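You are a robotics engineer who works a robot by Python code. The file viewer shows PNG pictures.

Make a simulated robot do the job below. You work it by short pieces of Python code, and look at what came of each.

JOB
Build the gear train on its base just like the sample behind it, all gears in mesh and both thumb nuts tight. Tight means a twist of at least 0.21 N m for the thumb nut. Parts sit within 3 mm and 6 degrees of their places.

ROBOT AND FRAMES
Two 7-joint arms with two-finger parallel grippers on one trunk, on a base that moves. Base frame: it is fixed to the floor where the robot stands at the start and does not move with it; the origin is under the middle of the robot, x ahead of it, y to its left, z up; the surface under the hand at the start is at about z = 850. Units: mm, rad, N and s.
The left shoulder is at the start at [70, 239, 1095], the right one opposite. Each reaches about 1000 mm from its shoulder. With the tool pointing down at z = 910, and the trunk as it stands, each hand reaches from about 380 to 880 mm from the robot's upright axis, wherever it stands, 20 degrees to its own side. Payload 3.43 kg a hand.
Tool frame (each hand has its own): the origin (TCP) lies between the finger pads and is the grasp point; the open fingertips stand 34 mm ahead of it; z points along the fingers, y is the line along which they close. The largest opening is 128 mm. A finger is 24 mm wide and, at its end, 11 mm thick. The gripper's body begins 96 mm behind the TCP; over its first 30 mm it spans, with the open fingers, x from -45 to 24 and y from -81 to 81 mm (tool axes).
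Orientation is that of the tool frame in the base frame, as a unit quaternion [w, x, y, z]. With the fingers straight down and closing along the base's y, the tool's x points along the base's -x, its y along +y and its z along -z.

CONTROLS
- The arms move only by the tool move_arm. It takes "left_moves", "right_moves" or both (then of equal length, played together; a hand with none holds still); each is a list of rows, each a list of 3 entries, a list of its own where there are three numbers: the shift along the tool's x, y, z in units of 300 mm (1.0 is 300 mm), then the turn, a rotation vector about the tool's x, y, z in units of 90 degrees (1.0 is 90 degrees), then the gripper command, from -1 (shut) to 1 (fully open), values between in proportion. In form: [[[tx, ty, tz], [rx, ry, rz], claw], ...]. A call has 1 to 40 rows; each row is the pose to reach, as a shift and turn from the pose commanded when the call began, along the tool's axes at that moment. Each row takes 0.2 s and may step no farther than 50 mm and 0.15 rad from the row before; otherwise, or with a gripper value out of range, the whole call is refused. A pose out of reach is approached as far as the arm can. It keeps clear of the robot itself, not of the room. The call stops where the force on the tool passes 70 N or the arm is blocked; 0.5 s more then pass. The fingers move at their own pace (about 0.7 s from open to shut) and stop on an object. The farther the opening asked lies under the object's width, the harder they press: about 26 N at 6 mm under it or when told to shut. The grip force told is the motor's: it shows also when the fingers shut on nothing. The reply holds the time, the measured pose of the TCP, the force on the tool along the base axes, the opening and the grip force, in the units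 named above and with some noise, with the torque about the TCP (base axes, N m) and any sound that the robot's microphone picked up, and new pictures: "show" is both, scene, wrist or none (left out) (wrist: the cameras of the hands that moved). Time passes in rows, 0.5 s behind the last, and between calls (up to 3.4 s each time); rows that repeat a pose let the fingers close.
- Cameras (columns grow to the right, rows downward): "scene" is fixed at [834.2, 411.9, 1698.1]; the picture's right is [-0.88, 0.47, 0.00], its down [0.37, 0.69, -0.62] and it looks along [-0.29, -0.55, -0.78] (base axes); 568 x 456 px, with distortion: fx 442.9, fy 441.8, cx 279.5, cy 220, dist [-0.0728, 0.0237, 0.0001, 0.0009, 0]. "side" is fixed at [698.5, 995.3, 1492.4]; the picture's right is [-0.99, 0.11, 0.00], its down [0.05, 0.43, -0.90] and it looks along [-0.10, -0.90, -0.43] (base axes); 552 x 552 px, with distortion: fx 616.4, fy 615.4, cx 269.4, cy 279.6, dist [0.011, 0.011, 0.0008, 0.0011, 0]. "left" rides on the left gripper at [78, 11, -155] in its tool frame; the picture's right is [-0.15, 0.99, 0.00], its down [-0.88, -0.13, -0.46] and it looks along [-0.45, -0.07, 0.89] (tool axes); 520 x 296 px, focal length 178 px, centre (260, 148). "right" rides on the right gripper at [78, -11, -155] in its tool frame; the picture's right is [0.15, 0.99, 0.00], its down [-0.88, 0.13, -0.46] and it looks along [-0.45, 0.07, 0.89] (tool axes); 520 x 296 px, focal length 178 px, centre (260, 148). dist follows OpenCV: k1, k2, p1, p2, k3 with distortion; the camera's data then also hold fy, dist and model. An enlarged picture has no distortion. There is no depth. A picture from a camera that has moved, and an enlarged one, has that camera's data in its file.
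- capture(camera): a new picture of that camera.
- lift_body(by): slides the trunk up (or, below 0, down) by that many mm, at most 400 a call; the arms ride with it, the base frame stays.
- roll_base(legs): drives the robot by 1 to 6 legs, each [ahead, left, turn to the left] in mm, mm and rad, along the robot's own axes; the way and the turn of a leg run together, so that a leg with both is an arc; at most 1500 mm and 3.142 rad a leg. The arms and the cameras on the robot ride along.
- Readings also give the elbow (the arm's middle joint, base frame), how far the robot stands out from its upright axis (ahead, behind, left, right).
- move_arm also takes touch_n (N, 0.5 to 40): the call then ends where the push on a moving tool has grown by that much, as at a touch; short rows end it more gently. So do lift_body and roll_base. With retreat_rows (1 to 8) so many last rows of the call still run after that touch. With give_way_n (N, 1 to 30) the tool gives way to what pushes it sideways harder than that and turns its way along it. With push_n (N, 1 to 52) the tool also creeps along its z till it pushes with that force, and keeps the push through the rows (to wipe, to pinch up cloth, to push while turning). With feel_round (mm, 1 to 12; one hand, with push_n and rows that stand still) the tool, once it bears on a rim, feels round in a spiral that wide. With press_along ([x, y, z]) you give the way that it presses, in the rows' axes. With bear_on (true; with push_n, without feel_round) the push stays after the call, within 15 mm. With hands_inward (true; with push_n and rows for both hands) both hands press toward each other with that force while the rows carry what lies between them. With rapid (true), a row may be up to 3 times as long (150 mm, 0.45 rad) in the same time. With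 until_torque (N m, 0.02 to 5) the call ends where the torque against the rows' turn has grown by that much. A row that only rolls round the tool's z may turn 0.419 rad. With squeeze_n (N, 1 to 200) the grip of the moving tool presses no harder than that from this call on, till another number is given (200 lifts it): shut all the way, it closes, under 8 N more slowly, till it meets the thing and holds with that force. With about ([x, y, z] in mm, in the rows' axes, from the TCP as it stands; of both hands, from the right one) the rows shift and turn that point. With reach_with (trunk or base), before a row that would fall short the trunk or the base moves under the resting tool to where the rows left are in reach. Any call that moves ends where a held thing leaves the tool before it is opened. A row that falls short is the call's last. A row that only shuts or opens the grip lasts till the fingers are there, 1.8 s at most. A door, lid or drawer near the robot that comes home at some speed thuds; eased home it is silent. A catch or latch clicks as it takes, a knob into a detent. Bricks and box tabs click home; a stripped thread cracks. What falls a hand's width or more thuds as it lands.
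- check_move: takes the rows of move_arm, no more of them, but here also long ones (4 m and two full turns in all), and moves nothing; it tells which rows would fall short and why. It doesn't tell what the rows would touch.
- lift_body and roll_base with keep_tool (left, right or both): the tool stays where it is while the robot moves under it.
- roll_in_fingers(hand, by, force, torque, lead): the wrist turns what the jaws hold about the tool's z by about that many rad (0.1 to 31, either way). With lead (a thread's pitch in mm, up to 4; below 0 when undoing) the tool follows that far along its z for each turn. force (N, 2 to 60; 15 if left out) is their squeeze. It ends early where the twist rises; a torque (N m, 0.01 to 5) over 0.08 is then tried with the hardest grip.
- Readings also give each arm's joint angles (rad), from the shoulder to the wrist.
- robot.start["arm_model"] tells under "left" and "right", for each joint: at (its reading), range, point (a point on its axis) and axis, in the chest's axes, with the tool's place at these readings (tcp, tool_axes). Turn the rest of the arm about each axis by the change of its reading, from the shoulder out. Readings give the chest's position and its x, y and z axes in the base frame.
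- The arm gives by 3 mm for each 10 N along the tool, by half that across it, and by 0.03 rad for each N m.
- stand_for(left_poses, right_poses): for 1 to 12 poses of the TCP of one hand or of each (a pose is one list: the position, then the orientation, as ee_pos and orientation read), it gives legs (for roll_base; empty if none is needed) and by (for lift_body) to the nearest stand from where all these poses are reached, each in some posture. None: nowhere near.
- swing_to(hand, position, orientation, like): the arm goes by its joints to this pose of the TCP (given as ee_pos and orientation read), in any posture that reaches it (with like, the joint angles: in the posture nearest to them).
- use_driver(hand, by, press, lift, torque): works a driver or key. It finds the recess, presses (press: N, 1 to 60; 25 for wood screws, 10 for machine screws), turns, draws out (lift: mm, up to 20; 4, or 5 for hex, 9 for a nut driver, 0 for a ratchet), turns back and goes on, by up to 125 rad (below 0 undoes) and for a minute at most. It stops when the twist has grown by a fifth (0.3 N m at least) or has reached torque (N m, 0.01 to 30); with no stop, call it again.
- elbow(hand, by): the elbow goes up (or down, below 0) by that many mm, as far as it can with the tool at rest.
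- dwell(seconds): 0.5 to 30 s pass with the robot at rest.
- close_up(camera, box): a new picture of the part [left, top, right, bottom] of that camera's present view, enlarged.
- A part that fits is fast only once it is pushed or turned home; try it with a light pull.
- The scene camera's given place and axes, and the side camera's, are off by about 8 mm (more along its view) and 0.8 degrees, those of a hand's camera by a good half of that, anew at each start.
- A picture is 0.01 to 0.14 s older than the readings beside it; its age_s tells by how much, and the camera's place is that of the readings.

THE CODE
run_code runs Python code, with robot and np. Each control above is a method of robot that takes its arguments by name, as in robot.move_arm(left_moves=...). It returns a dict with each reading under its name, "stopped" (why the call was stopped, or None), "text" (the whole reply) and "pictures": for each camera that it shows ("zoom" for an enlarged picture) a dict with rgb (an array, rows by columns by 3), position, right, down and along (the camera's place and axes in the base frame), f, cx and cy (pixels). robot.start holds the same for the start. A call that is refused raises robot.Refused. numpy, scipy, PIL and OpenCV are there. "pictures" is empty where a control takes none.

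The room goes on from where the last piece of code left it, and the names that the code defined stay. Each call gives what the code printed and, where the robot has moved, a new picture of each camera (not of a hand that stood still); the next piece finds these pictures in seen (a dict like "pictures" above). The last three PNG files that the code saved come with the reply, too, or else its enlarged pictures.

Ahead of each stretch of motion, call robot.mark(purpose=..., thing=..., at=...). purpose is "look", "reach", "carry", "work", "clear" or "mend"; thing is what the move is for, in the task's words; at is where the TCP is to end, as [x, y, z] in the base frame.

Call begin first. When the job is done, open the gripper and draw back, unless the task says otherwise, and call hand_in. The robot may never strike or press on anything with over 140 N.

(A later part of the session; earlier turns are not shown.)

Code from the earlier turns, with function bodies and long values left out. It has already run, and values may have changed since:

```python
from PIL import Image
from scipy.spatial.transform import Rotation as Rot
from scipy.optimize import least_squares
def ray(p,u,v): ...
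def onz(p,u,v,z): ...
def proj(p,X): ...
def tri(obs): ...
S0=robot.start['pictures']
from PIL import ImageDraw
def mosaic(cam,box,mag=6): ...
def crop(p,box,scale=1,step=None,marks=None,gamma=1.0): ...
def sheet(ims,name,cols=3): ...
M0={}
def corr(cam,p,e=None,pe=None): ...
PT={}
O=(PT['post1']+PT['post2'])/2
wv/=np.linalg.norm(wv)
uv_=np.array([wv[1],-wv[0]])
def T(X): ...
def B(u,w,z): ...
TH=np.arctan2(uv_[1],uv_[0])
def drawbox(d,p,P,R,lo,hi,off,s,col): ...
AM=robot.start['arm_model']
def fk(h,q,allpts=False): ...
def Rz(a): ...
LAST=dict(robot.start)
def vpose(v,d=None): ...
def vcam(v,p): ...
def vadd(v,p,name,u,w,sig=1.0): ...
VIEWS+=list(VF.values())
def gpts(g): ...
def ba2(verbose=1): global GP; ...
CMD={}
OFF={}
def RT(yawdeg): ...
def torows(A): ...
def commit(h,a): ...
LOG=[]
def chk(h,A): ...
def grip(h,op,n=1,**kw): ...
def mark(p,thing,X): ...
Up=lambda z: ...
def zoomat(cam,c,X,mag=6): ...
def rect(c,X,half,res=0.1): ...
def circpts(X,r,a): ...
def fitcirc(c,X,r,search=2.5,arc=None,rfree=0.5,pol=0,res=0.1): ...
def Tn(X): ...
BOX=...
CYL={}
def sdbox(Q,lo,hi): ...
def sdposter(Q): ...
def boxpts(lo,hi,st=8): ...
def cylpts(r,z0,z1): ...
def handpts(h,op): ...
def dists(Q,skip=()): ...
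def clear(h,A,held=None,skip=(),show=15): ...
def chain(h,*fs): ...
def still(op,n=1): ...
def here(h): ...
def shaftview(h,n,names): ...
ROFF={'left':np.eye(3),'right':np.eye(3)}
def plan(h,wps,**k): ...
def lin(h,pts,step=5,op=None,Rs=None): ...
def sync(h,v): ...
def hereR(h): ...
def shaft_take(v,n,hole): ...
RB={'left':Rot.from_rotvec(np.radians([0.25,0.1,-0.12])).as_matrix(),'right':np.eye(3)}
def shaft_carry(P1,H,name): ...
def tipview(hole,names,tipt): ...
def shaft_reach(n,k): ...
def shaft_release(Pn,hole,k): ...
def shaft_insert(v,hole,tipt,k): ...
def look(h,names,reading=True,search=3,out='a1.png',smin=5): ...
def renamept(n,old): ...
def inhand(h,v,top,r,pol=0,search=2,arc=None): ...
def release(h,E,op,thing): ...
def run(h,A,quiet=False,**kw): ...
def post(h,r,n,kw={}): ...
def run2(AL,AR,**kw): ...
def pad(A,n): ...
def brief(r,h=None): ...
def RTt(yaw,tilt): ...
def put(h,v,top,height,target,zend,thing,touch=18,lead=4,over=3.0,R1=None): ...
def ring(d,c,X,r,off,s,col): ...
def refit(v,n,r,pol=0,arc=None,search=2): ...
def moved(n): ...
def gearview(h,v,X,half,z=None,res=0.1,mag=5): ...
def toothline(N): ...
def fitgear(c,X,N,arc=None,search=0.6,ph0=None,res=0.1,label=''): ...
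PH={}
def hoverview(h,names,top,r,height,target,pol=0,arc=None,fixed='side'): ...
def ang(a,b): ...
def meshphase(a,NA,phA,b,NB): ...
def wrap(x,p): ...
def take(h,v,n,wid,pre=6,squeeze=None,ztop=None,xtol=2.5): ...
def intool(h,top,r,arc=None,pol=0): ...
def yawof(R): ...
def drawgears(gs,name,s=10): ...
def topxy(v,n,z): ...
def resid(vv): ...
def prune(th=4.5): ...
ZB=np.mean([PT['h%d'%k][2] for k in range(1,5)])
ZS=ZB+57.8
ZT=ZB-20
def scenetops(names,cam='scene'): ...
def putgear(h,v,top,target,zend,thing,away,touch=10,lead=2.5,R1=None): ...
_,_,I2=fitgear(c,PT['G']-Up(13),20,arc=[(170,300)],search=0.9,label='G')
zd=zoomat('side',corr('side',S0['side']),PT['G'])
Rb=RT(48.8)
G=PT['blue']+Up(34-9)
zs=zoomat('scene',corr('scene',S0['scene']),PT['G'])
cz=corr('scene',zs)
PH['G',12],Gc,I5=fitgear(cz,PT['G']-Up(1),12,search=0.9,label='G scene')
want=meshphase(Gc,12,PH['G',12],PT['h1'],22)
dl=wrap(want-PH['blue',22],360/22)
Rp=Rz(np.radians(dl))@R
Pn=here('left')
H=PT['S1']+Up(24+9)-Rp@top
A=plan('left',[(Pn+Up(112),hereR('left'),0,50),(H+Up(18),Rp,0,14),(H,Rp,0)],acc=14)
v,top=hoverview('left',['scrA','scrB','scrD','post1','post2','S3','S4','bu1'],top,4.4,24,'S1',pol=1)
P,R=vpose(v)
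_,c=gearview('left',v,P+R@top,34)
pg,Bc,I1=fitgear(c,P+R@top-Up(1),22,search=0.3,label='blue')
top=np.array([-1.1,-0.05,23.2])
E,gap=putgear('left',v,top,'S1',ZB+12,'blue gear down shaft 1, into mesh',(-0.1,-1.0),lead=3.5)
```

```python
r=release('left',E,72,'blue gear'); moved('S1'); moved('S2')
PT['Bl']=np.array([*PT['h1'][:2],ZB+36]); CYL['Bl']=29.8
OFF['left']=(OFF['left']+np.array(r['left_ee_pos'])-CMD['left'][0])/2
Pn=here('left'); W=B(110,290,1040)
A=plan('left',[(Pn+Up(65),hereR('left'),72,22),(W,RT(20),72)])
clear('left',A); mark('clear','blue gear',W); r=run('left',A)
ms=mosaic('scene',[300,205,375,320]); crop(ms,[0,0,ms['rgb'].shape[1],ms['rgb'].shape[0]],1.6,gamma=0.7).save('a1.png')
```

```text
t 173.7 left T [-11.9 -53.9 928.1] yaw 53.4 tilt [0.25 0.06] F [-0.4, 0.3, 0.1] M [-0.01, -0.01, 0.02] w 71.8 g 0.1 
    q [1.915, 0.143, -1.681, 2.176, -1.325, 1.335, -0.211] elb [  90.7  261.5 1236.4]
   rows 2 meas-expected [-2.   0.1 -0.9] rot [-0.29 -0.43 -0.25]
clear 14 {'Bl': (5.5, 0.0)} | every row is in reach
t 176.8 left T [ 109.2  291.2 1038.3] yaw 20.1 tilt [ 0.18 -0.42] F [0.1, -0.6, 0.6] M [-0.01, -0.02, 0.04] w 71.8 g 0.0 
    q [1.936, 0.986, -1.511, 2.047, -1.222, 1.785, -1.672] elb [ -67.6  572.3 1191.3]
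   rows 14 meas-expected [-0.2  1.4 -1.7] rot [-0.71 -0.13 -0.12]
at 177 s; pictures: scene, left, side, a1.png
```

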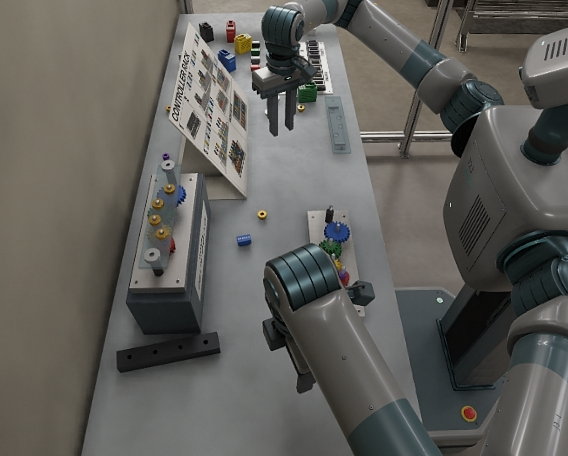

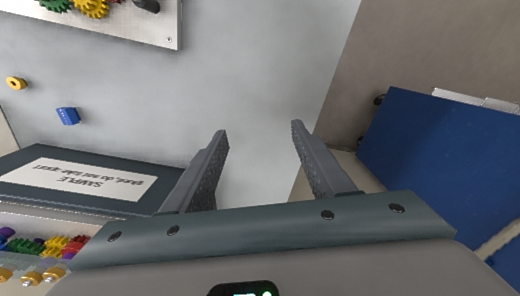

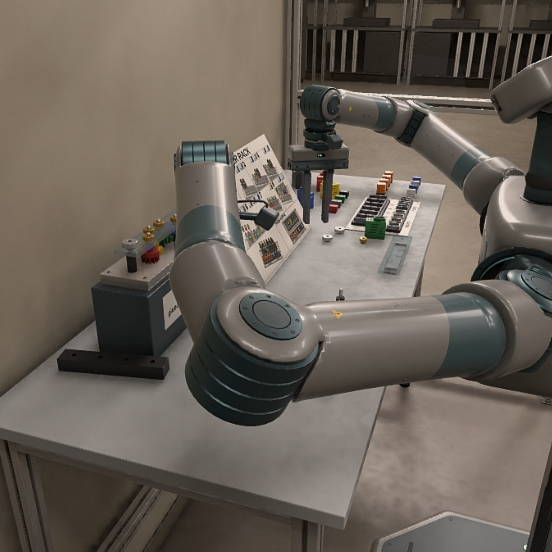

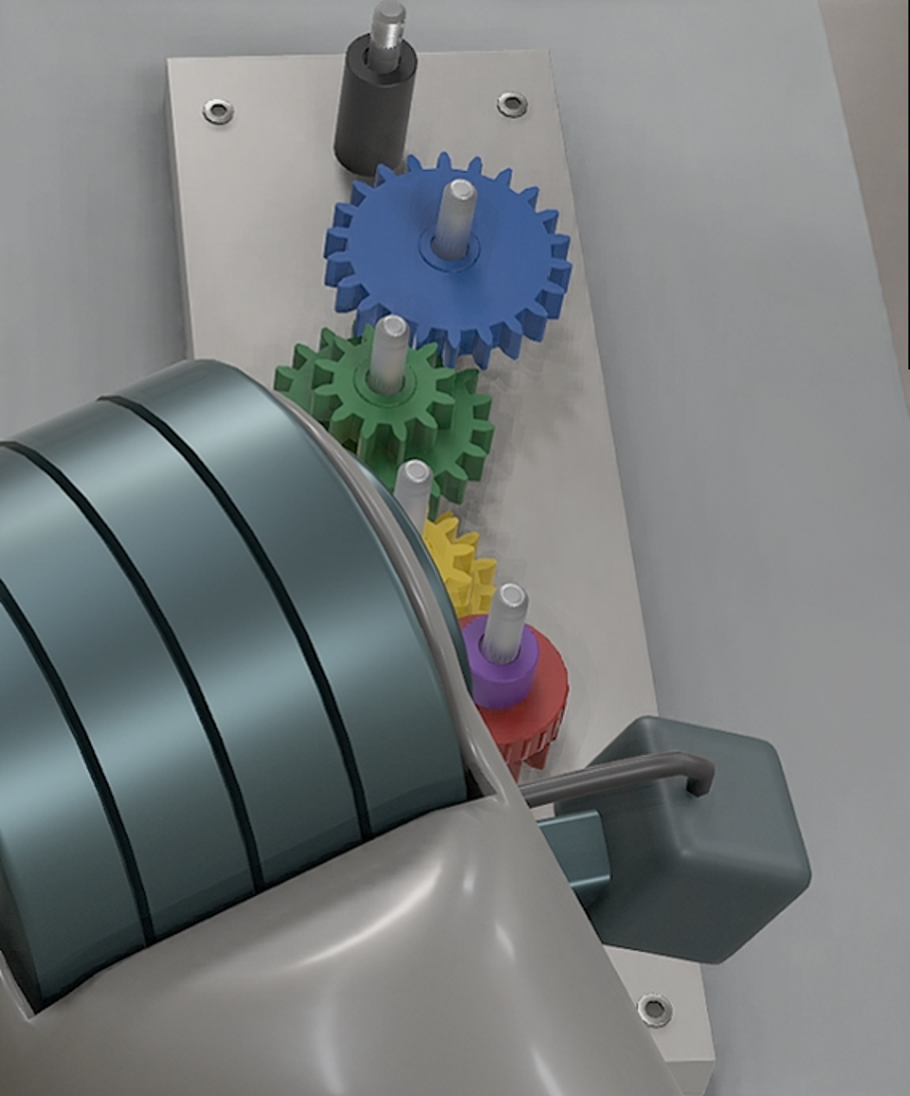

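```python
def chestpose(r=None):
    r=LAST if r is None else r; U,_,Vt=np.linalg.svd(np.array(r['chest axes']).T); return np.array(r['chest position']),U@Vt
def armworld(h,q=None,ch=None):
    C,Rc=chestpose() if ch is None else ch; q=np.array(LAST[h+'_joint angles']) if q is None else q
    P,R,pts,axs=fk(h,q,True); return Rc@P+C,Rc@R,pts@Rc.T+C,axs@Rc.T
for h in('left','right'):
    P,R,pts,axs=armworld(h); print(h,P-np.array(LAST[h+'_ee_pos']),pts[3]-np.array(LAST[h+'_elbow']),'\n',((pts-P)@R).round(0)[3:],'\n',(axs@R).round(2)[3:])
def circ3(X,ax,r,n=36):
    a=np.cross(ax,[0.3,0.5,0.8]); a/=np.linalg.norm(a); b=np.cross(ax,a); t=np.linspace(0,6.283,n); return X+r*(np.outer(np.cos(t),a)+np.outer(np.sin(t),b))
def drawarm(im,c,h,s):
    d=ImageDraw.Draw(im); P,R,pts,axs=armworld(h); dP=np.array(LAST[h+'_ee_pos'])-P; P=P+dP; pts=pts+dP; W=pts[5]
    def ln(X,col): d.line([tuple(a) for a in proj(c,X)*s],fill=col)
    for k in(-45,45): ln(circ3(W+axs[5]*k,axs[5],45),(255,255,0))
    for k in(45,100,180,260): ln(circ3(W+axs[4]*k*np.sign((pts[3]-W)@axs[4]),axs[4],45),(0,255,0))
    for z in(-140,-170): ln(circ3(P+R@[0,0,z],R[:,2],42),(0,255,255))
    sg=1 if h=='left' else -1
    drawbox(d,c,P,R,(70,11.5*sg-18,-192),(108,11.5*sg+18,-150),(0,0),s,(255,0,0)); drawbox(d,c,P,R,(-24,-60,-138),(24,60,-96),(0,0),s,(255,0,255)); drawbox(d,c,P,R,(-45,-20,-138),(-24,20,-100),(0,0),s,(255,0,255))
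m1=mosaic('side',[280,70,420,230]); c1=corr('side',m1); i1=Image.fromarray(m1['rgb']); drawarm(i1,c1,'right',1)
m2=mosaic('scene',[235,0,345,140]); c2=corr('scene',m2); i2=Image.fromarray(m2['rgb']); drawarm(i2,c2,'right',1)
sheet([i1,i2],'a1.png',2)
m3=mosaic('side',[160,130,295,300]); c3=corr('side',m3); i3=Image.fromarray(m3['rgb']); drawarm(i3,c3,'left',1)
m4=mosaic('scene',[250,230,400,400]); c4=corr('scene',m4); i4=Image.fromarray(m4['rgb']); drawarm(i4,c4,'left',1)
sheet([i3,i4],'a2.png',2)
```

```text
left [-3.943  1.948  2.693] [ 0.61   0.122 -0.631] 
 [[  64.  322. -154.]
 [  23.  223. -187.]
 [   0.   -0. -236.]
 [   0.   -0. -181.]] 
 [[-0.36 -0.16  0.92]
 [ 0.1   0.97  0.21]
 [-0.99  0.1  -0.  ]
 [ 0.    0.   -1.  ]]
right [-3.901  1.954  0.915] [-4.67   1.057 -0.952] 
 [[-156. -288. -151.]
 [-124. -185. -185.]
 [   0.    0. -236.]
 [   0.    0. -181.]] 
 [[ 0.14 -0.35 -0.93]
 [ 0.54  0.81 -0.22]
 [ 0.83 -0.56  0.  ]
 [-0.    0.    1.  ]]
at 177 s; pictures: a1.png, a2.png
```

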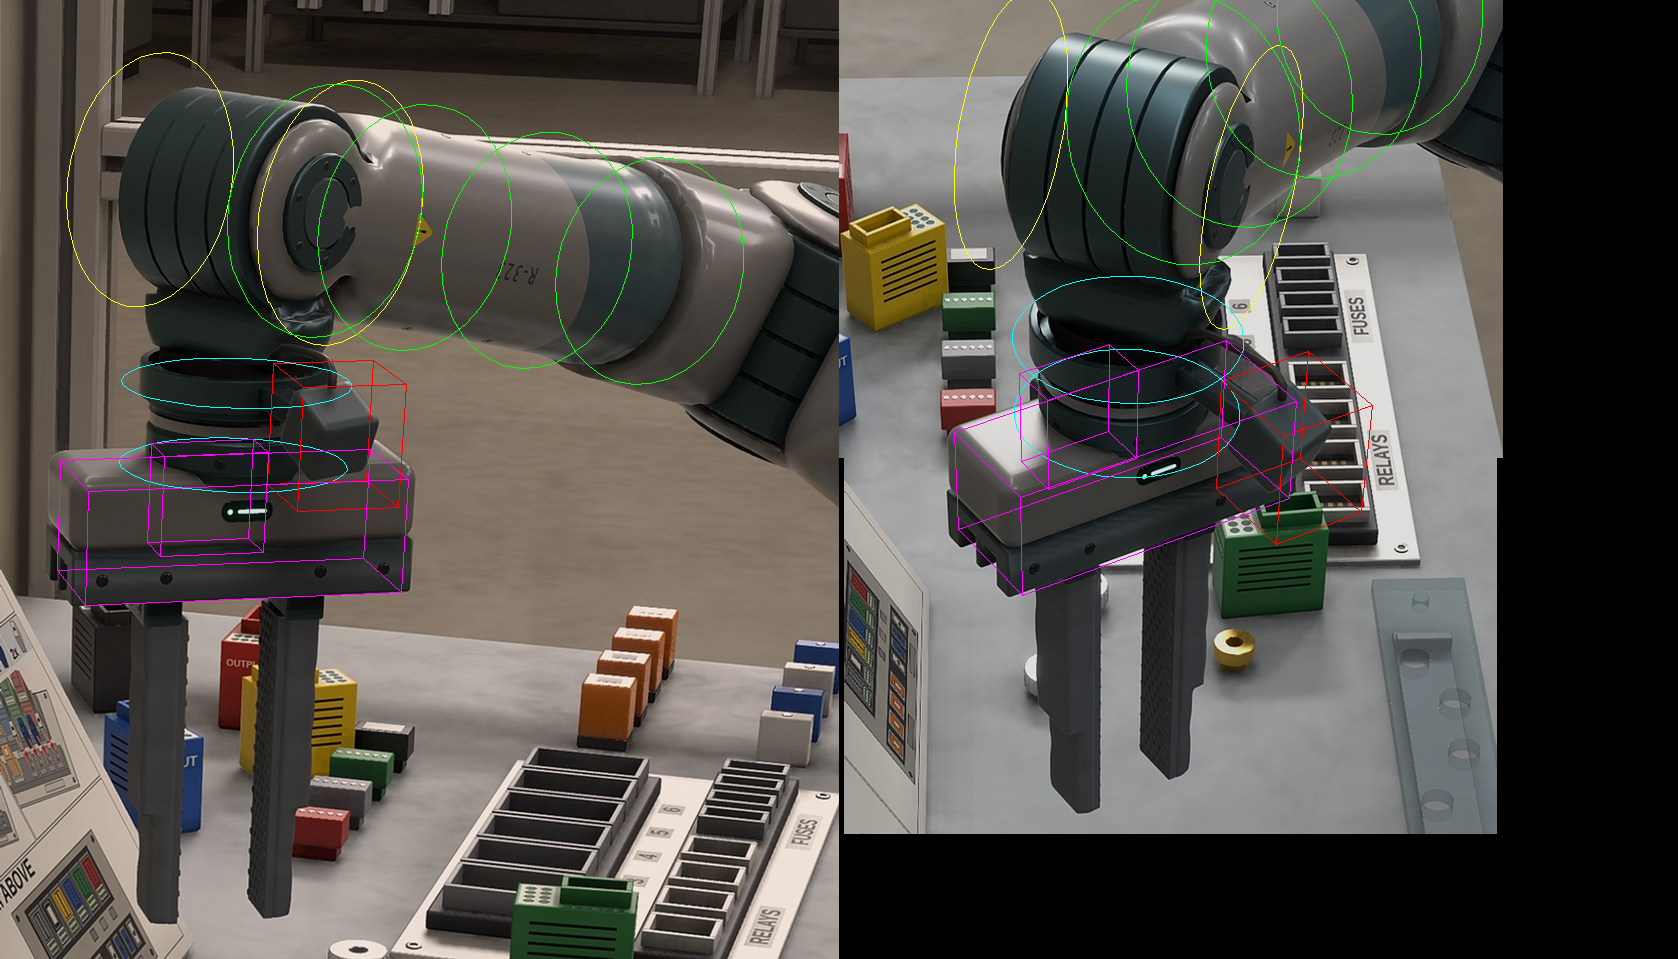

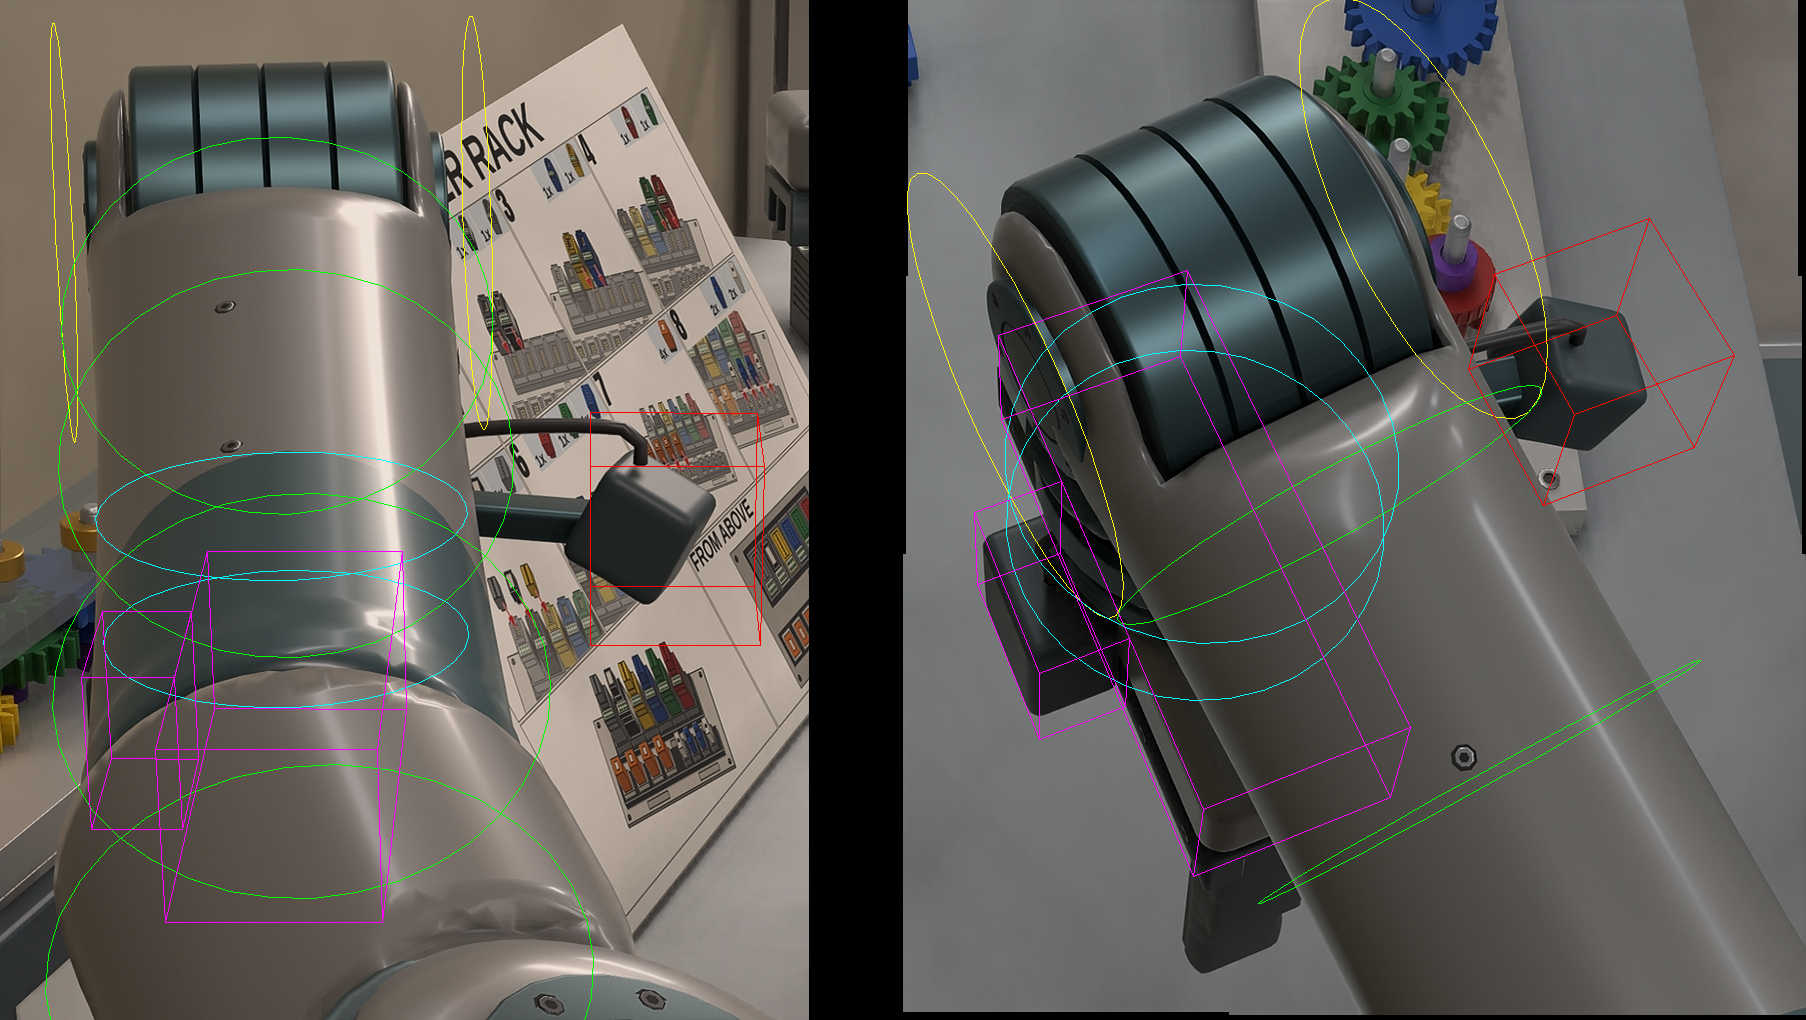

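```python
cs=corr('scene',M0['scene']); cd=corr('side',M0['side'])
ims=[]
for X in (B(353,-200,1116),B(355,-624,1115)):
    for c in(cs,cd):
        u,w=proj(c,X)[0]; ims.append(crop(c,[u-40,w-40,u+40,w+40],5,20,marks=[(u,w)]))
sheet(ims,'a1.png',4)
crop(cs,[350,650,950,1250],1.6,50,gamma=0.7).save('a2.png')
m5=mosaic('scene',[395,90,568,456],3); crop(m5,[0,0,m5['rgb'].shape[1],m5['rgb'].shape[0]],1,50,gamma=0.6).save('a3.png')
```

```text
at 177 s; pictures: a1.png, a2.png, a3.png
```

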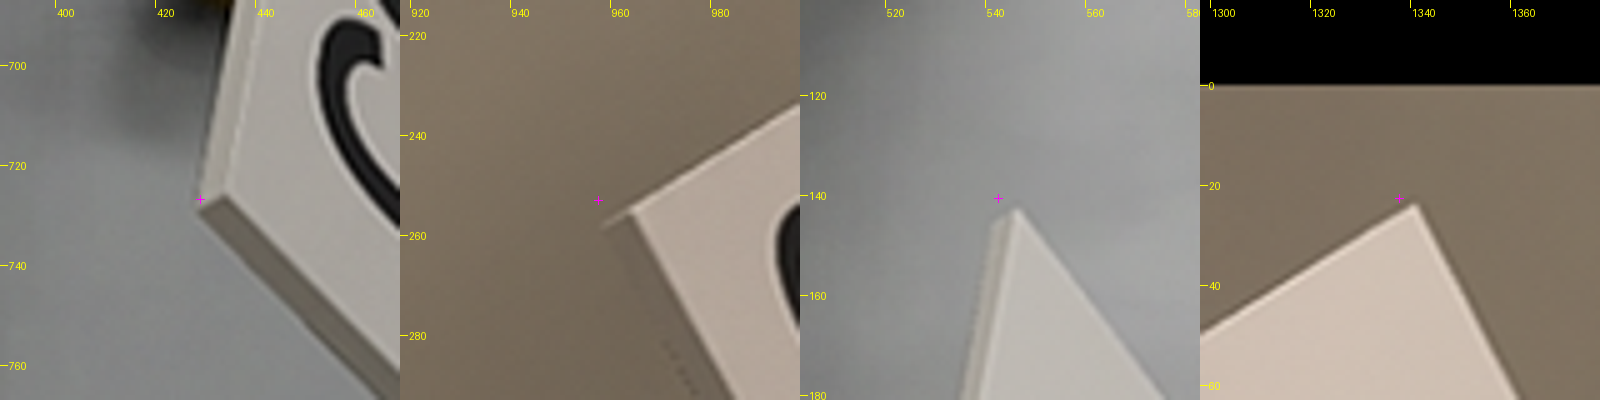

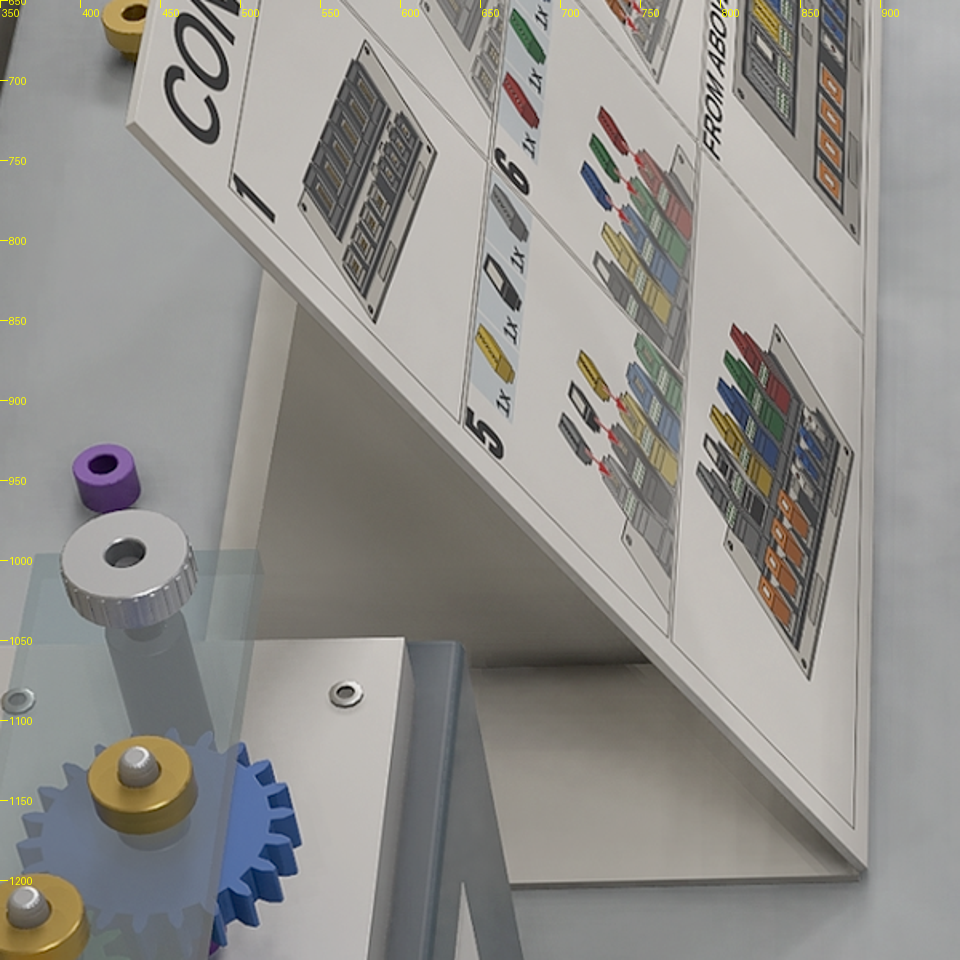

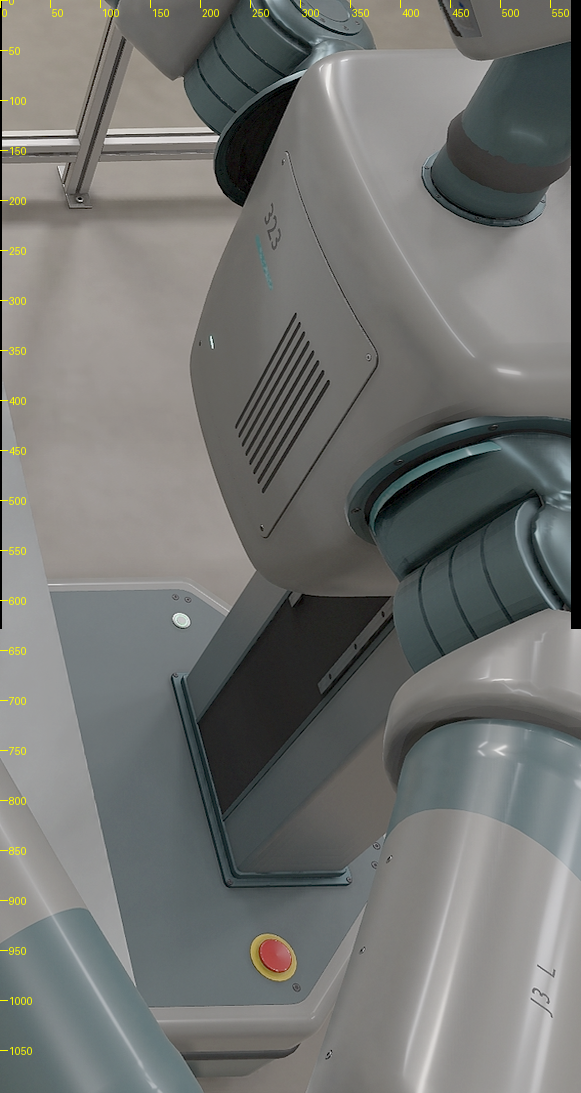

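```python
for n,o in dict(ntf=[(cs,434,726),(cd,964.3,254.4)],ntb=[(cs,428.3,729),(cd,958,258.5)],ftf=[(cs,546.3,142.8),(cd,1341.3,23.6)]).items():
    X,rr=tri(o); print(n,T(X),rr)
def a2(x,y): return (350+x/1.6,650+y/1.6)
for n,px in dict(base_back1=a2(262,272),base_back2=a2(220,540),gus_back1=a2(298,305),gus_back2=a2(258,545),gus_near1=a2(470,668),gus_near2=a2(650,663),base_near=a2(510,883),foot=a2(866,872)).items(): print(n,T(onz(cs,*px,ZT+2)))
PT['pu4']=onz(cs,*a2(103,464),ZT+11.7); PT['bu3']=onz(cs,*a2(133,12),ZT+15.3); print(T(PT['pu4']),T(PT['bu3']),T(PT['bu1']),T(PT['bu2']))
c5=corr('scene',m5)
for px in[(172,677),(226,885),(350,883),(150,1007),(303,1003),(185,587)]: print('base',T(onz(c5,*px,300)),T(onz(c5,*px,250)))
print(LAST['trunk travel left (down, up)'],LAST['chest position'],LAST['robot x, y, heading'])
crop(cd,[1000,450,1400,1000],1.6,50,gamma=0.7).save('a1.png')
```

```text
ntf [ 351.5 -201.9 1115.1] [0.2, 0.2]
ntb [ 354.1 -202.4 1113.2] [0.0, 0.0]
ftf [ 353.  -622.7 1114.8] [0.2, 0.2]
base_back1 [ 395.2 -459.2  851.8]
base_back2 [ 394.8 -339.6  851.8]
gus_back1 [ 382.4 -443.3  851.8]
gus_back2 [ 383.4 -337.2  851.8]
gus_near1 [ 317.  -285.2  851.8]
gus_near2 [ 265.4 -285.8  851.8]
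base_near [ 299.8 -202.7  851.8]
foot [ 201.9 -204.1  851.8]
[ 430.3 -362.7  861.5] [ 447.4 -573.7  865.1] [ 161.7 -140.3  864.9] [  40.1 -561.2  865. ]
base [-428.1 -108.6  300. ] [-448.3 -132.   250. ]
base [-425.2  134.6  300. ] [-445.3  119.8  250. ]
base [-560.3  136.3  300. ] [-585.2  121.7  250. ]
base [-313.6  252.8  300. ] [-329.8  242.3  250. ]
base [-471.4  253.6  300. ] [-493.1  243.1  250. ]
base [-475.5 -230.   300. ] [-497.4 -257.6  250. ]
[-576.0, 364.0] [124.5, 145.6, 1094.1] [119.0, 151.0, -0.462]
at 177 s; pictures: a1.png
```

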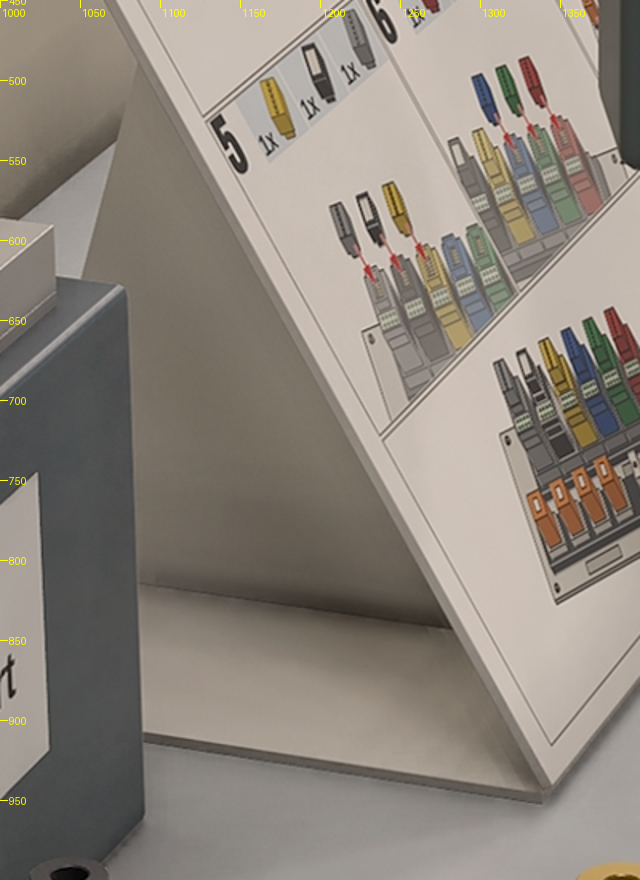

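```python
def onw(c,u,v,w):
    o,d=ray(c,u,v); t=(w-(o[:2]-O[:2])@wv)/(d[:2]@wv); return T(o+d*t)
print(onw(cd,1052,624,-285.5),onw(cd,1086,512,-285.5))
PO=dict(foot=np.array([201.5,ZT+1]),top=np.array([352.5,1115.]),w=(-624,-201))
def sdposter(Q):
    a=PO['foot']; d=PO['top']-a; L=np.linalg.norm(d); d=d/L; n=np.array([d[1],-d[0]]); q=Q[:,[0,2]]-a
    board=sdbox(np.c_[q@d,Q[:,1],q@n],(0,PO['w'][0],0),(L,PO['w'][1],3.3))
    e=np.array([320-397.,1058-ZT]); e/=np.linalg.norm(e); nb=np.array([e[1],-e[0]])
    s=np.c_[(Q[:,[0,2]]-[397,ZT])@nb,-(q@n),Q[:,2]-1058]; s2=s.max(1); sw=np.abs(Q[:,1]+412.5)-128
    gus=np.hypot(np.maximum(s2,0),np.maximum(sw,0))+np.minimum(np.maximum(s2,sw),0)
    return np.minimum(np.minimum(board,gus),sdbox(Q,(201,-624,ZT),(397,-201,ZT+2.5)))
BOX['wall']=((500,-2000,0),(700,2000,2500)); BOX.pop('rackbase',None); BOX['rack']=((245,170,ZT),(460,250,876))
HB=np.vstack([boxpts((-24,-63,-141),(24,63,-96),6),boxpts((-45,-20,-141),(-24,20,-98),6),cylpts(35,-205,-141)])
def handpts(h,op):
    s=1 if h=='left' else -1; o=op/2; f=np.vstack([boxpts((-12,o,-8),(12,o+11.5,34),4),boxpts((-14,o,-96),(14,o+17,-8),6)])
    return np.vstack([f,f*[1,-1,1],HB,boxpts((68,11.5*s-16,-186),(101,11.5*s+16,-149),6),boxpts((30,8*s-8,-194),(85,8*s+8,-160),8),cylpts(38,-250,-215)])
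def armpts(pts,axs):
    W=pts[5]; sg=np.sign((pts[3]-W)@axs[4]); out=[circ3(W+axs[5]*k,axs[5],r_,24) for k,r_ in((-40,22),(-30,38),(0,38),(30,38),(40,22))]
    out+=[circ3(W+axs[4]*sg*k,axs[4],41 if k<200 else 50,24) for k in range(20,300,12)]
    return np.vstack(out)
def chest_of(st):
    Rc=Rz(TH+np.radians(st[2])); return B(st[0],st[1],st[3])+Rc@[6,0,0],Rc
def solve(h,st,P,R,q0,q3=None):
    C,Rc=chest_of(st); rg=np.array(AM[h]['range']); q0=np.clip(q0,rg[:,0]+0.021,rg[:,1]-0.021); Pc=Rc.T@(P-C); Rt=Rc.T@R
    def f(q):
        p,r=fk(h,q); e=[(p-Pc),Rot.from_matrix(r@Rt.T).as_rotvec()*300,(q-q0)*0.2]
        if q3 is not None: e.append([(q[2]-q3)*20])
        return np.concatenate(e)
    s=least_squares(f,q0,bounds=(rg[:,0]+0.02,rg[:,1]-0.02)); return s.x,np.linalg.norm(s.fun[:6])
def envd(Q,keys=('wall','box','sbase','stop')):
    Q=Tn(Q); D={k:sdbox(Q,*BOX[k]).min() for k in keys}; D['poster']=sdposter(Q).min(); return D
def tilted(yaw,tx,ty): return RT(yaw)@Rot.from_rotvec(np.radians([tx,-ty,0])).as_matrix()
def grasp_pose(X,yaw,tx,ty,xo,zg):
    R=tilted(yaw,tx,ty); return X-R@[xo,0,zg],R
for n,dz,zg in(('pu4',5,29.5),('bu3',4,29.5)):
    res=[]
    for yaw in range(-180,180,10):
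        for tx in(-8,-4,0,4,8):
            for ty in(-4,0,4,8):
                for xo in(-5,0,5):
                    P,R=grasp_pose(PT[n]-Up(dz),yaw,tx,ty,xo,zg); D=envd(handpts('right',34)[::3]@R.T+P,('wall',)); W=Tn(P-236*R[:,2])[0]
                    res.append((min(D.values()),yaw,tx,ty,xo,round(D['wall'],1),round(D['poster'],1),round(W[0])))
    res.sort(reverse=True); print(n)
    for cond in(lambda r:r[2]==0 and r[3]==0,lambda r:r[2]==0,lambda r:r[3]==0 and r[4]==0,lambda r:True):
        print([tuple(np.round(x,1).tolist()) for x in res if cond(x)][:5])
```

```text
[ 359.2 -285.5  936.4] [ 342.3 -285.5  987.2]
pu4
[(13.1, 30.0, 0.0, 0.0, 5.0, 13.1, 14.5, 435.0), (10.7, 30.0, 0.0, 0.0, 0.0, 17.4, 10.7, 430.0), (9.0, 20.0, 0.0, 0.0, 5.0, 15.9, 9.0, 435.0), (8.8, 40.0, 0.0, 0.0, 0.0, 10.8, 8.8, 430.0), (7.4, -40.0, 0.0, 0.0, 0.0, 10.8, 7.4, 430.0)]
[(13.1, 30.0, 0.0, 0.0, 5.0, 13.1, 14.5, 435.0), (12.1, 40.0, 0.0, 4.0, 5.0, 14.1, 12.1, 420.0), (10.7, 30.0, 0.0, 0.0, 0.0, 17.4, 10.7, 430.0), (10.3, 10.0, 0.0, -4.0, 0.0, 10.3, 11.0, 449.0), (9.6, 50.0, 0.0, 8.0, 5.0, 14.8, 9.6, 410.0)]
[(12.5, 20.0, -8.0, 0.0, 0.0, 12.5, 14.2, 443.0), (11.5, 30.0, -4.0, 0.0, 0.0, 11.6, 11.5, 440.0), (10.7, 30.0, 0.0, 0.0, 0.0, 17.4, 10.7, 430.0), (9.3, 20.0, -4.0, 0.0, 0.0, 16.5, 9.3, 437.0), (8.8, 40.0, 0.0, 0.0, 0.0, 10.8, 8.8, 430.0)]
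[(13.1, 30.0, 0.0, 0.0, 5.0, 13.1, 14.5, 435.0), (12.6, 30.0, -4.0, 4.0, 5.0, 16.4, 12.6, 428.0), (12.5, 20.0, -8.0, 0.0, 0.0, 12.5, 14.2, 443.0), (12.1, 40.0, 0.0, 4.0, 5.0, 14.1, 12.1, 420.0), (12.0, 40.0, -4.0, 8.0, 5.0, 15.2, 12.0, 418.0)]
bu3
[(9.7, 10.0, 0.0, 0.0, -5.0, 9.8, 9.7, 442.0), (8.2, 20.0, 0.0, 0.0, -5.0, 8.2, 13.4, 443.0), (7.6, 0.0, 0.0, 0.0, 0.0, 7.6, 10.4, 447.0), (7.3, -20.0, 0.0, 0.0, -5.0, 8.2, 7.3, 443.0), (6.1, 0.0, 0.0, 0.0, -5.0, 12.6, 6.1, 442.0)]
[(14.5, 30.0, 0.0, 8.0, 0.0, 16.4, 14.5, 415.0), (13.7, 30.0, 0.0, 8.0, -5.0, 20.7, 13.7, 411.0), (12.7, 30.0, 0.0, 4.0, -5.0, 12.7, 14.0, 427.0), (12.2, 30.0, 0.0, 8.0, 5.0, 12.2, 15.6, 420.0), (11.8, 40.0, 0.0, 8.0, -5.0, 11.8, 21.4, 415.0)]
[(9.9, 20.0, 8.0, 0.0, 0.0, 9.9, 10.1, 435.0), (9.8, 30.0, 8.0, 0.0, 0.0, 9.8, 12.0, 429.0), (8.1, 10.0, 8.0, 0.0, 0.0, 8.1, 9.5, 441.0), (7.7, 90.0, 8.0, 0.0, 0.0, 7.7, 19.9, 410.0), (7.7, -90.0, -8.0, 0.0, 0.0, 7.7, 21.2, 410.0)]
[(19.3, 20.0, -8.0, 8.0, -5.0, 19.4, 19.3, 421.0), (18.1, 40.0, 4.0, 8.0, -5.0, 18.1, 19.5, 403.0), (15.9, 30.0, -4.0, 8.0, -5.0, 15.9, 24.4, 420.0), (14.7, 20.0, -8.0, 8.0, 0.0, 14.7, 19.7, 425.0), (14.5, 30.0, 0.0, 8.0, 0.0, 16.4, 14.5, 415.0)]
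at 177 s; pictures: none, as the robot has not moved
```

```python
q0=np.array(LAST['right_joint angles'])
def evalpose(st,P,R,q3,qq=q0,op=34):
    q,e=solve('right',st,P,R,qq,q3); Pw,Rw,pts,axs=armworld('right',q,chest_of(st))
    Dh=envd(handpts('right',op)[::2]@R.T+P,('wall',)); Da=envd(armpts(pts,axs),('wall','stop'))
    return q,e,Dh,Da,pts
tests=[('pu4',*grasp_pose(PT['pu4']-Up(5),-90,-2,0,0,29.5)),('bu3',*grasp_pose(PT['bu3']-Up(4),-90,-9,0,0,29.5)),('bu3b',*grasp_pose(PT['bu3']-Up(4),-30,0,6,-5,29.5)),('S3',B(10,27,985),RT(-50)),('S1',B(-8,-52,985),RT(-50)),('post1',B(0,-111,970),RT(-50)),('nut1',B(138,-545,890),RT(-50)),('plate',B(-65,-440,905),RT(-90))]
for st in [(-215,-330,45,1450),(-215,-400,45,1450),(-240,-400,65,1450),(-180,-330,25,1450)]:
    print(st,'shoulder',T(chest_of(st)[0]+chest_of(st)[1]@[65,-239,0]))
    for n,P,R in tests:
        for q3 in((-1.55,-2.1) if n in('pu4','bu3','bu3b') else (-1.55,)):
            q,e,Dh,Da,pts=evalpose(st,P,R,q3); print('  ',n,q3,'e%.1f'%e,q.round(2),'elb',T(pts[3]).round(0),{k:round(float(x)) for k,x in Dh.items()} if n in('pu4','bu3','bu3b') else '',{k:round(float(x)) for k,x in Da.items()} if n in('pu4','bu3','bu3b') else '')
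```

```text
(-215, -330, 45, 1450) shoulder [   4.2 -448.8 1450. ]
   pu4 -1.55 e0.0 [ 0.8   1.21 -1.55  1.78 -2.08  0.97 -0.04] elb [ 374. -630. 1324.] {'wall': 11, 'poster': 5} {'wall': 38, 'stop': 198, 'poster': 25}
   pu4 -2.1 e0.0 [ 1.21  1.16 -2.1   1.78 -2.04  0.79  0.08] elb [ 401. -594. 1368.] {'wall': 11, 'poster': 5} {'wall': 20, 'stop': 201, 'poster': 25}
   bu3 -1.55 e0.0 [ 0.51  1.54 -1.55  1.8  -2.26  0.56 -0.07] elb [ 324. -734. 1410.] {'wall': 11, 'poster': 15} {'wall': 51, 'stop': 404, 'poster': 10}
   bu3 -2.1 e0.0 [ 1.04  1.53 -2.1   1.8  -2.27  0.54 -0.04] elb [ 329. -729. 1414.] {'wall': 11, 'poster': 15} {'wall': 51, 'stop': 405, 'poster': 11}
   bu3b -1.55 e0.0 [ 0.56  1.51 -1.55  1.78 -2.11  0.66 -1.25] elb [ 328. -728. 1402.] {'wall': 17, 'poster': -3} {'wall': 37, 'stop': 386, 'poster': 21}
   bu3b -2.1 e0.0 [ 1.08  1.5  -2.1   1.78 -2.12  0.63 -1.21] elb [ 336. -720. 1409.] {'wall': 17, 'poster': -3} {'wall': 38, 'stop': 386, 'poster': 22}
   S3 -1.55 e0.0 [ 0.95  0.09 -1.55  1.81 -2.17  1.68  0.2 ] elb [ 257. -203. 1204.]  
   S1 -1.55 e0.0 [ 0.84  0.17 -1.55  2.05 -2.26  1.79  0.31] elb [ 261. -250. 1168.]  
   post1 -1.55 e0.0 [ 0.74  0.28 -1.55  2.19 -2.36  1.83  0.31] elb [ 268. -307. 1142.]  
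   nut1 -1.55 e15.6 [-0.49  1.36 -0.87  2.34 -2.84  0.98 -0.22] elb [ 273. -766. 1340.]  
   plate -1.55 e34.9 [ 0.72  0.29 -2.55  2.49 -2.84  1.74  1.78] elb [ 258. -342. 1120.]  
(-215, -400, 45, 1450) shoulder [   4.2 -518.8 1450. ]
   pu4 -1.55 e0.0 [ 0.87  1.07 -1.55  1.72 -2.07  1.05  0.  ] elb [ 387. -647. 1301.] {'wall': 11, 'poster': 5} {'wall': 32, 'stop': 199, 'poster': 26}
   pu4 -2.1 e0.0 [ 1.25  1.02 -2.1   1.72 -1.99  0.83  0.14] elb [ 416. -605. 1358.] {'wall': 11, 'poster': 5} {'wall': 7, 'stop': 202, 'poster': 24}
   bu3 -1.55 e0.0 [ 0.62  1.45 -1.55  1.84 -2.28  0.73 -0.01] elb [ 338. -781. 1382.] {'wall': 11, 'poster': 15} {'wall': 51, 'stop': 406, 'poster': 11}
   bu3 -2.1 e0.0 [ 1.11  1.43 -2.1   1.84 -2.3   0.66  0.08] elb [ 353. -766. 1397.] {'wall': 11, 'poster': 15} {'wall': 51, 'stop': 407, 'poster': 10}
   bu3b -1.55 e0.0 [ 0.66  1.42 -1.55  1.81 -2.15  0.81 -1.16] elb [ 344. -772. 1375.] {'wall': 17, 'poster': -3} {'wall': 38, 'stop': 388, 'poster': 22}
   bu3b -2.1 e0.0 [ 1.14  1.4  -2.1   1.81 -2.14  0.73 -1.08] elb [ 360. -754. 1394.] {'wall': 17, 'poster': -3} {'wall': 39, 'stop': 390, 'poster': 24}
   S3 -1.55 e0.0 [ 1.02 -0.03 -1.55  1.56 -2.12  1.6   0.1 ] elb [ 231. -229. 1228.]  
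   S1 -1.55 e0.0 [ 0.93  0.07 -1.55  1.84 -2.2   1.71  0.24] elb [ 247. -273. 1195.]  
   post1 -1.55 e0.0 [ 0.84  0.17 -1.55  2.   -2.28  1.75  0.26] elb [ 261. -323. 1166.]  
   nut1 -1.55 e4.1 [ 0.1   1.27 -1.41  2.39 -2.84  1.14 -0.09] elb [ 303. -787. 1296.]  
   plate -1.55 e8.3 [ 0.7   0.37 -2.35  2.46 -2.84  1.72  1.58] elb [ 272. -438. 1124.]  
(-240, -400, 65, 1450) shoulder [   6.6 -436.7 1450. ]
   pu4 -1.55 e0.0 [ 0.61  1.46 -1.55  1.79 -2.04  0.71  0.13] elb [ 410. -573. 1386.] {'wall': 11, 'poster': 5} {'wall': 12, 'stop': 202, 'poster': 24}
   pu4 -2.1 e0.0 [ 1.1   1.45 -2.1   1.79 -2.04  0.65  0.18] elb [ 417. -556. 1400.] {'wall': 11, 'poster': 5} {'wall': 5, 'stop': 202, 'poster': 23}
   bu3 -1.55 e1.6 [ 0.18  1.67 -1.61  1.79 -2.84  0.28  0.83] elb [ 395. -621. 1458.] {'wall': 11, 'poster': 15} {'wall': 27, 'stop': 396, 'poster': 5}
   bu3 -2.1 e0.0 [ 0.73  1.68 -2.1   1.79 -2.7   0.3   0.63] elb [ 385. -641. 1454.] {'wall': 11, 'poster': 15} {'wall': 37, 'stop': 397, 'poster': 7}
   bu3b -1.55 e0.0 [ 0.17  1.66 -1.55  1.77 -2.39  0.3  -0.67] elb [ 396. -619. 1456.] {'wall': 17, 'poster': -3} {'wall': 25, 'stop': 386, 'poster': 19}
   bu3b -2.1 e0.0 [ 0.79  1.68 -2.1   1.77 -2.28  0.35 -0.83] elb [ 386. -640. 1451.] {'wall': 17, 'poster': -3} {'wall': 33, 'stop': 389, 'poster': 21}
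   S3 -1.55 e0.0 [ 1.05  0.4  -1.55  1.85 -2.08  1.53  0.32] elb [ 281. -173. 1251.]  
   S1 -1.55 e0.0 [ 0.96  0.46 -1.55  2.09 -2.17  1.62  0.47] elb [ 292. -208. 1224.]  
   post1 -1.55 e0.0 [ 0.85  0.54 -1.55  2.22 -2.27  1.65  0.5 ] elb [ 306. -256. 1200.]  
   nut1 -1.55 e23.6 [-1.13  1.07 -0.2   2.33 -2.84  1.01 -0.23] elb [ 270. -755. 1331.]  
   plate -1.55 e28.8 [ 0.74  0.28 -2.55  2.48 -2.84  1.73  2.13] elb [ 208. -242. 1124.]  
(-180, -330, 25, 1450) shoulder [ -14.6 -516.6 1450. ]
   pu4 -1.55 e0.0 [ 0.93  0.79 -1.55  1.67 -2.12  1.19 -0.15] elb [ 342. -662. 1259.] {'wall': 11, 'poster': 5} {'wall': 36, 'stop': 195, 'poster': 23}
   pu4 -2.1 e0.0 [ 1.28  0.72 -2.1   1.67 -1.97  0.9   0.02] elb [ 388. -619. 1340.] {'wall': 11, 'poster': 5} {'wall': 30, 'stop': 199, 'poster': 26}
   bu3 -1.55 e0.0 [ 0.81  1.2  -1.55  1.79 -2.22  0.92 -0.3 ] elb [ 272. -811. 1324.] {'wall': 11, 'poster': 15} {'wall': 49, 'stop': 399, 'poster': 7}
   bu3 -2.1 e0.0 [ 1.22  1.16 -2.1   1.79 -2.21  0.76 -0.14] elb [ 310. -787. 1368.] {'wall': 11, 'poster': 15} {'wall': 50, 'stop': 403, 'poster': 9}
   bu3b -1.55 e0.0 [ 0.84  1.16 -1.55  1.76 -2.15  1.02 -1.39] elb [ 282. -799. 1318.] {'wall': 17, 'poster': -3} {'wall': 36, 'stop': 383, 'poster': 19}
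   bu3b -2.1 e0.0 [ 1.24  1.12 -2.1   1.76 -2.1   0.84 -1.25] elb [ 321. -773. 1366.] {'wall': 17, 'poster': -3} {'wall': 37, 'stop': 385, 'poster': 21}
   S3 -1.55 e0.0 [ 0.8  -0.28 -1.55  1.57 -2.32  1.78 -0.07] elb [ 187. -257. 1173.]  
   S1 -1.55 e0.0 [ 0.69 -0.16 -1.55  1.85 -2.4   1.91  0.01] elb [ 187. -313. 1131.]  
   post1 -1.55 e0.0 [ 0.62 -0.03 -1.55  2.   -2.46  1.95  0.01] elb [ 192. -370. 1104.]  
   nut1 -1.55 e0.0 [ 0.35  1.2  -1.55  2.37 -2.74  1.2  -0.42] elb [ 208. -840. 1276.]  
   plate -1.55 e12.0 [ 0.78  0.23 -2.55  2.47 -2.84  1.7   1.46] elb [ 271. -473. 1132.]
at 177 s; pictures: none, as the robot has not moved
```

```python
def jac(h,q):
    P,R,pts,axs=fk(h,q,True); return P,R,np.vstack([np.cross(axs,P-pts).T/1000,axs.T])
def track(h,q,P1,R1,n=20,W=np.ones(7)):
    q=np.array(q,float); P0,R0=fk(h,q); rv=Rot.from_matrix(R1@R0.T).as_rotvec(); rg=np.array(AM[h]['range'])
    for t in np.r_[np.linspace(0,1,n+1)[1:],1,1]:
        P,R,J=jac(h,q); e=np.r_[(P0+(P1-P0)*t-P)/1000,Rot.from_matrix(Rot.from_rotvec(rv*t).as_matrix()@R0@R.T).as_rotvec()]
        Jw=J*W; q=q+W*(Jw.T@np.linalg.solve(Jw@Jw.T+1e-7*np.eye(6),e)); q=np.clip(q,rg[:,0],rg[:,1])
    return q
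for h in('left','right'):
    L=[r for hh,r in LOG if hh==h]
    for a,b in zip(L[:-1],L[1:]):
        qa,qb=np.array(a[h+'_joint angles']),np.array(b[h+'_joint angles'])
        if np.abs(qa-qb).max()>0.25:
            P1,R1=fk(h,qb); qp=track(h,qa,P1,R1); print(h,T(b[h+'_ee_pos']).round(0),'q3 %.2f->%.2f pred %.2f'%(qa[2],qb[2],qp[2]),'err',np.abs(qp-qb).max().round(3))
```

```text
left [ -9. -55. 964.] q3 -1.63->-1.56 pred -1.53 err 0.029
left [326. 205. 935.] q3 -1.61->-1.63 pred -1.68 err 0.055
left [ 10. -14. 965.] q3 -1.63->-1.57 pred -1.53 err 0.044
left [376. 210. 936.] q3 -1.61->-1.63 pred -1.68 err 0.051
left [  9.  27. 965.] q3 -1.62->-1.57 pred -1.53 err 0.045
left [425. 223. 938.] q3 -1.62->-1.64 pred -1.68 err 0.044
left [ -9.  60. 964.] q3 -1.64->-1.57 pred -1.53 err 0.039
left [239.  23. 905.] q3 -1.60->-1.67 pred -1.67 err 0.006
left [158.  55. 904.] q3 -1.67->-1.67 pred -1.67 err 0.003
left [  2. 111. 991.] q3 -1.67->-1.53 pred -1.54 err 0.007
left [263. -64. 902.] q3 -1.60->-1.67 pred -1.67 err 0.001
left [  -5. -113.  987.] q3 -1.67->-1.51 pred -1.50 err 0.026
left [ 104. -124.  886.] q3 -1.62->-1.66 pred -1.66 err 0.004
left [ -8. -53. 971.] q3 -1.66->-1.51 pred -1.52 err 0.003
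left [144. -58. 886.] q3 -1.62->-1.65 pred -1.66 err 0.015
left [  8. -13. 973.] q3 -1.65->-1.51 pred -1.51 err 0.001
left [199. 187. 987.] q3 -1.61->-1.64 pred -1.64 err 0.001
left [  7. -12. 982.] q3 -1.67->-1.59 pred -1.56 err 0.038
left [118. 105. 898.] q3 -1.67->-1.72 pred -1.76 err 0.034
left [ -9. -50. 984.] q3 -1.72->-1.59 pred -1.57 err 0.028
left [ 109.  291. 1038.] q3 -1.68->-1.51 pred -1.57 err 0.059
right [  9.  27. 984.] q3 -1.48->-1.48 pred -1.43 err 0.05
right [  92. -300.  899.] q3 -1.58->-1.56 pred -1.64 err 0.083
right [ -9.  62. 985.] q3 -1.56->-1.49 pred -1.45 err 0.045
right [ 154. -349.  886.] q3 -1.59->-1.59 pred -1.70 err 0.115
right [ -8.  62. 974.] q3 -1.59->-1.50 pred -1.47 err 0.047
right [ 109. -301. 1028.] q3 -1.57->-1.45 pred -1.50 err 0.043
at 177 s; pictures: none, as the robot has not moved
```

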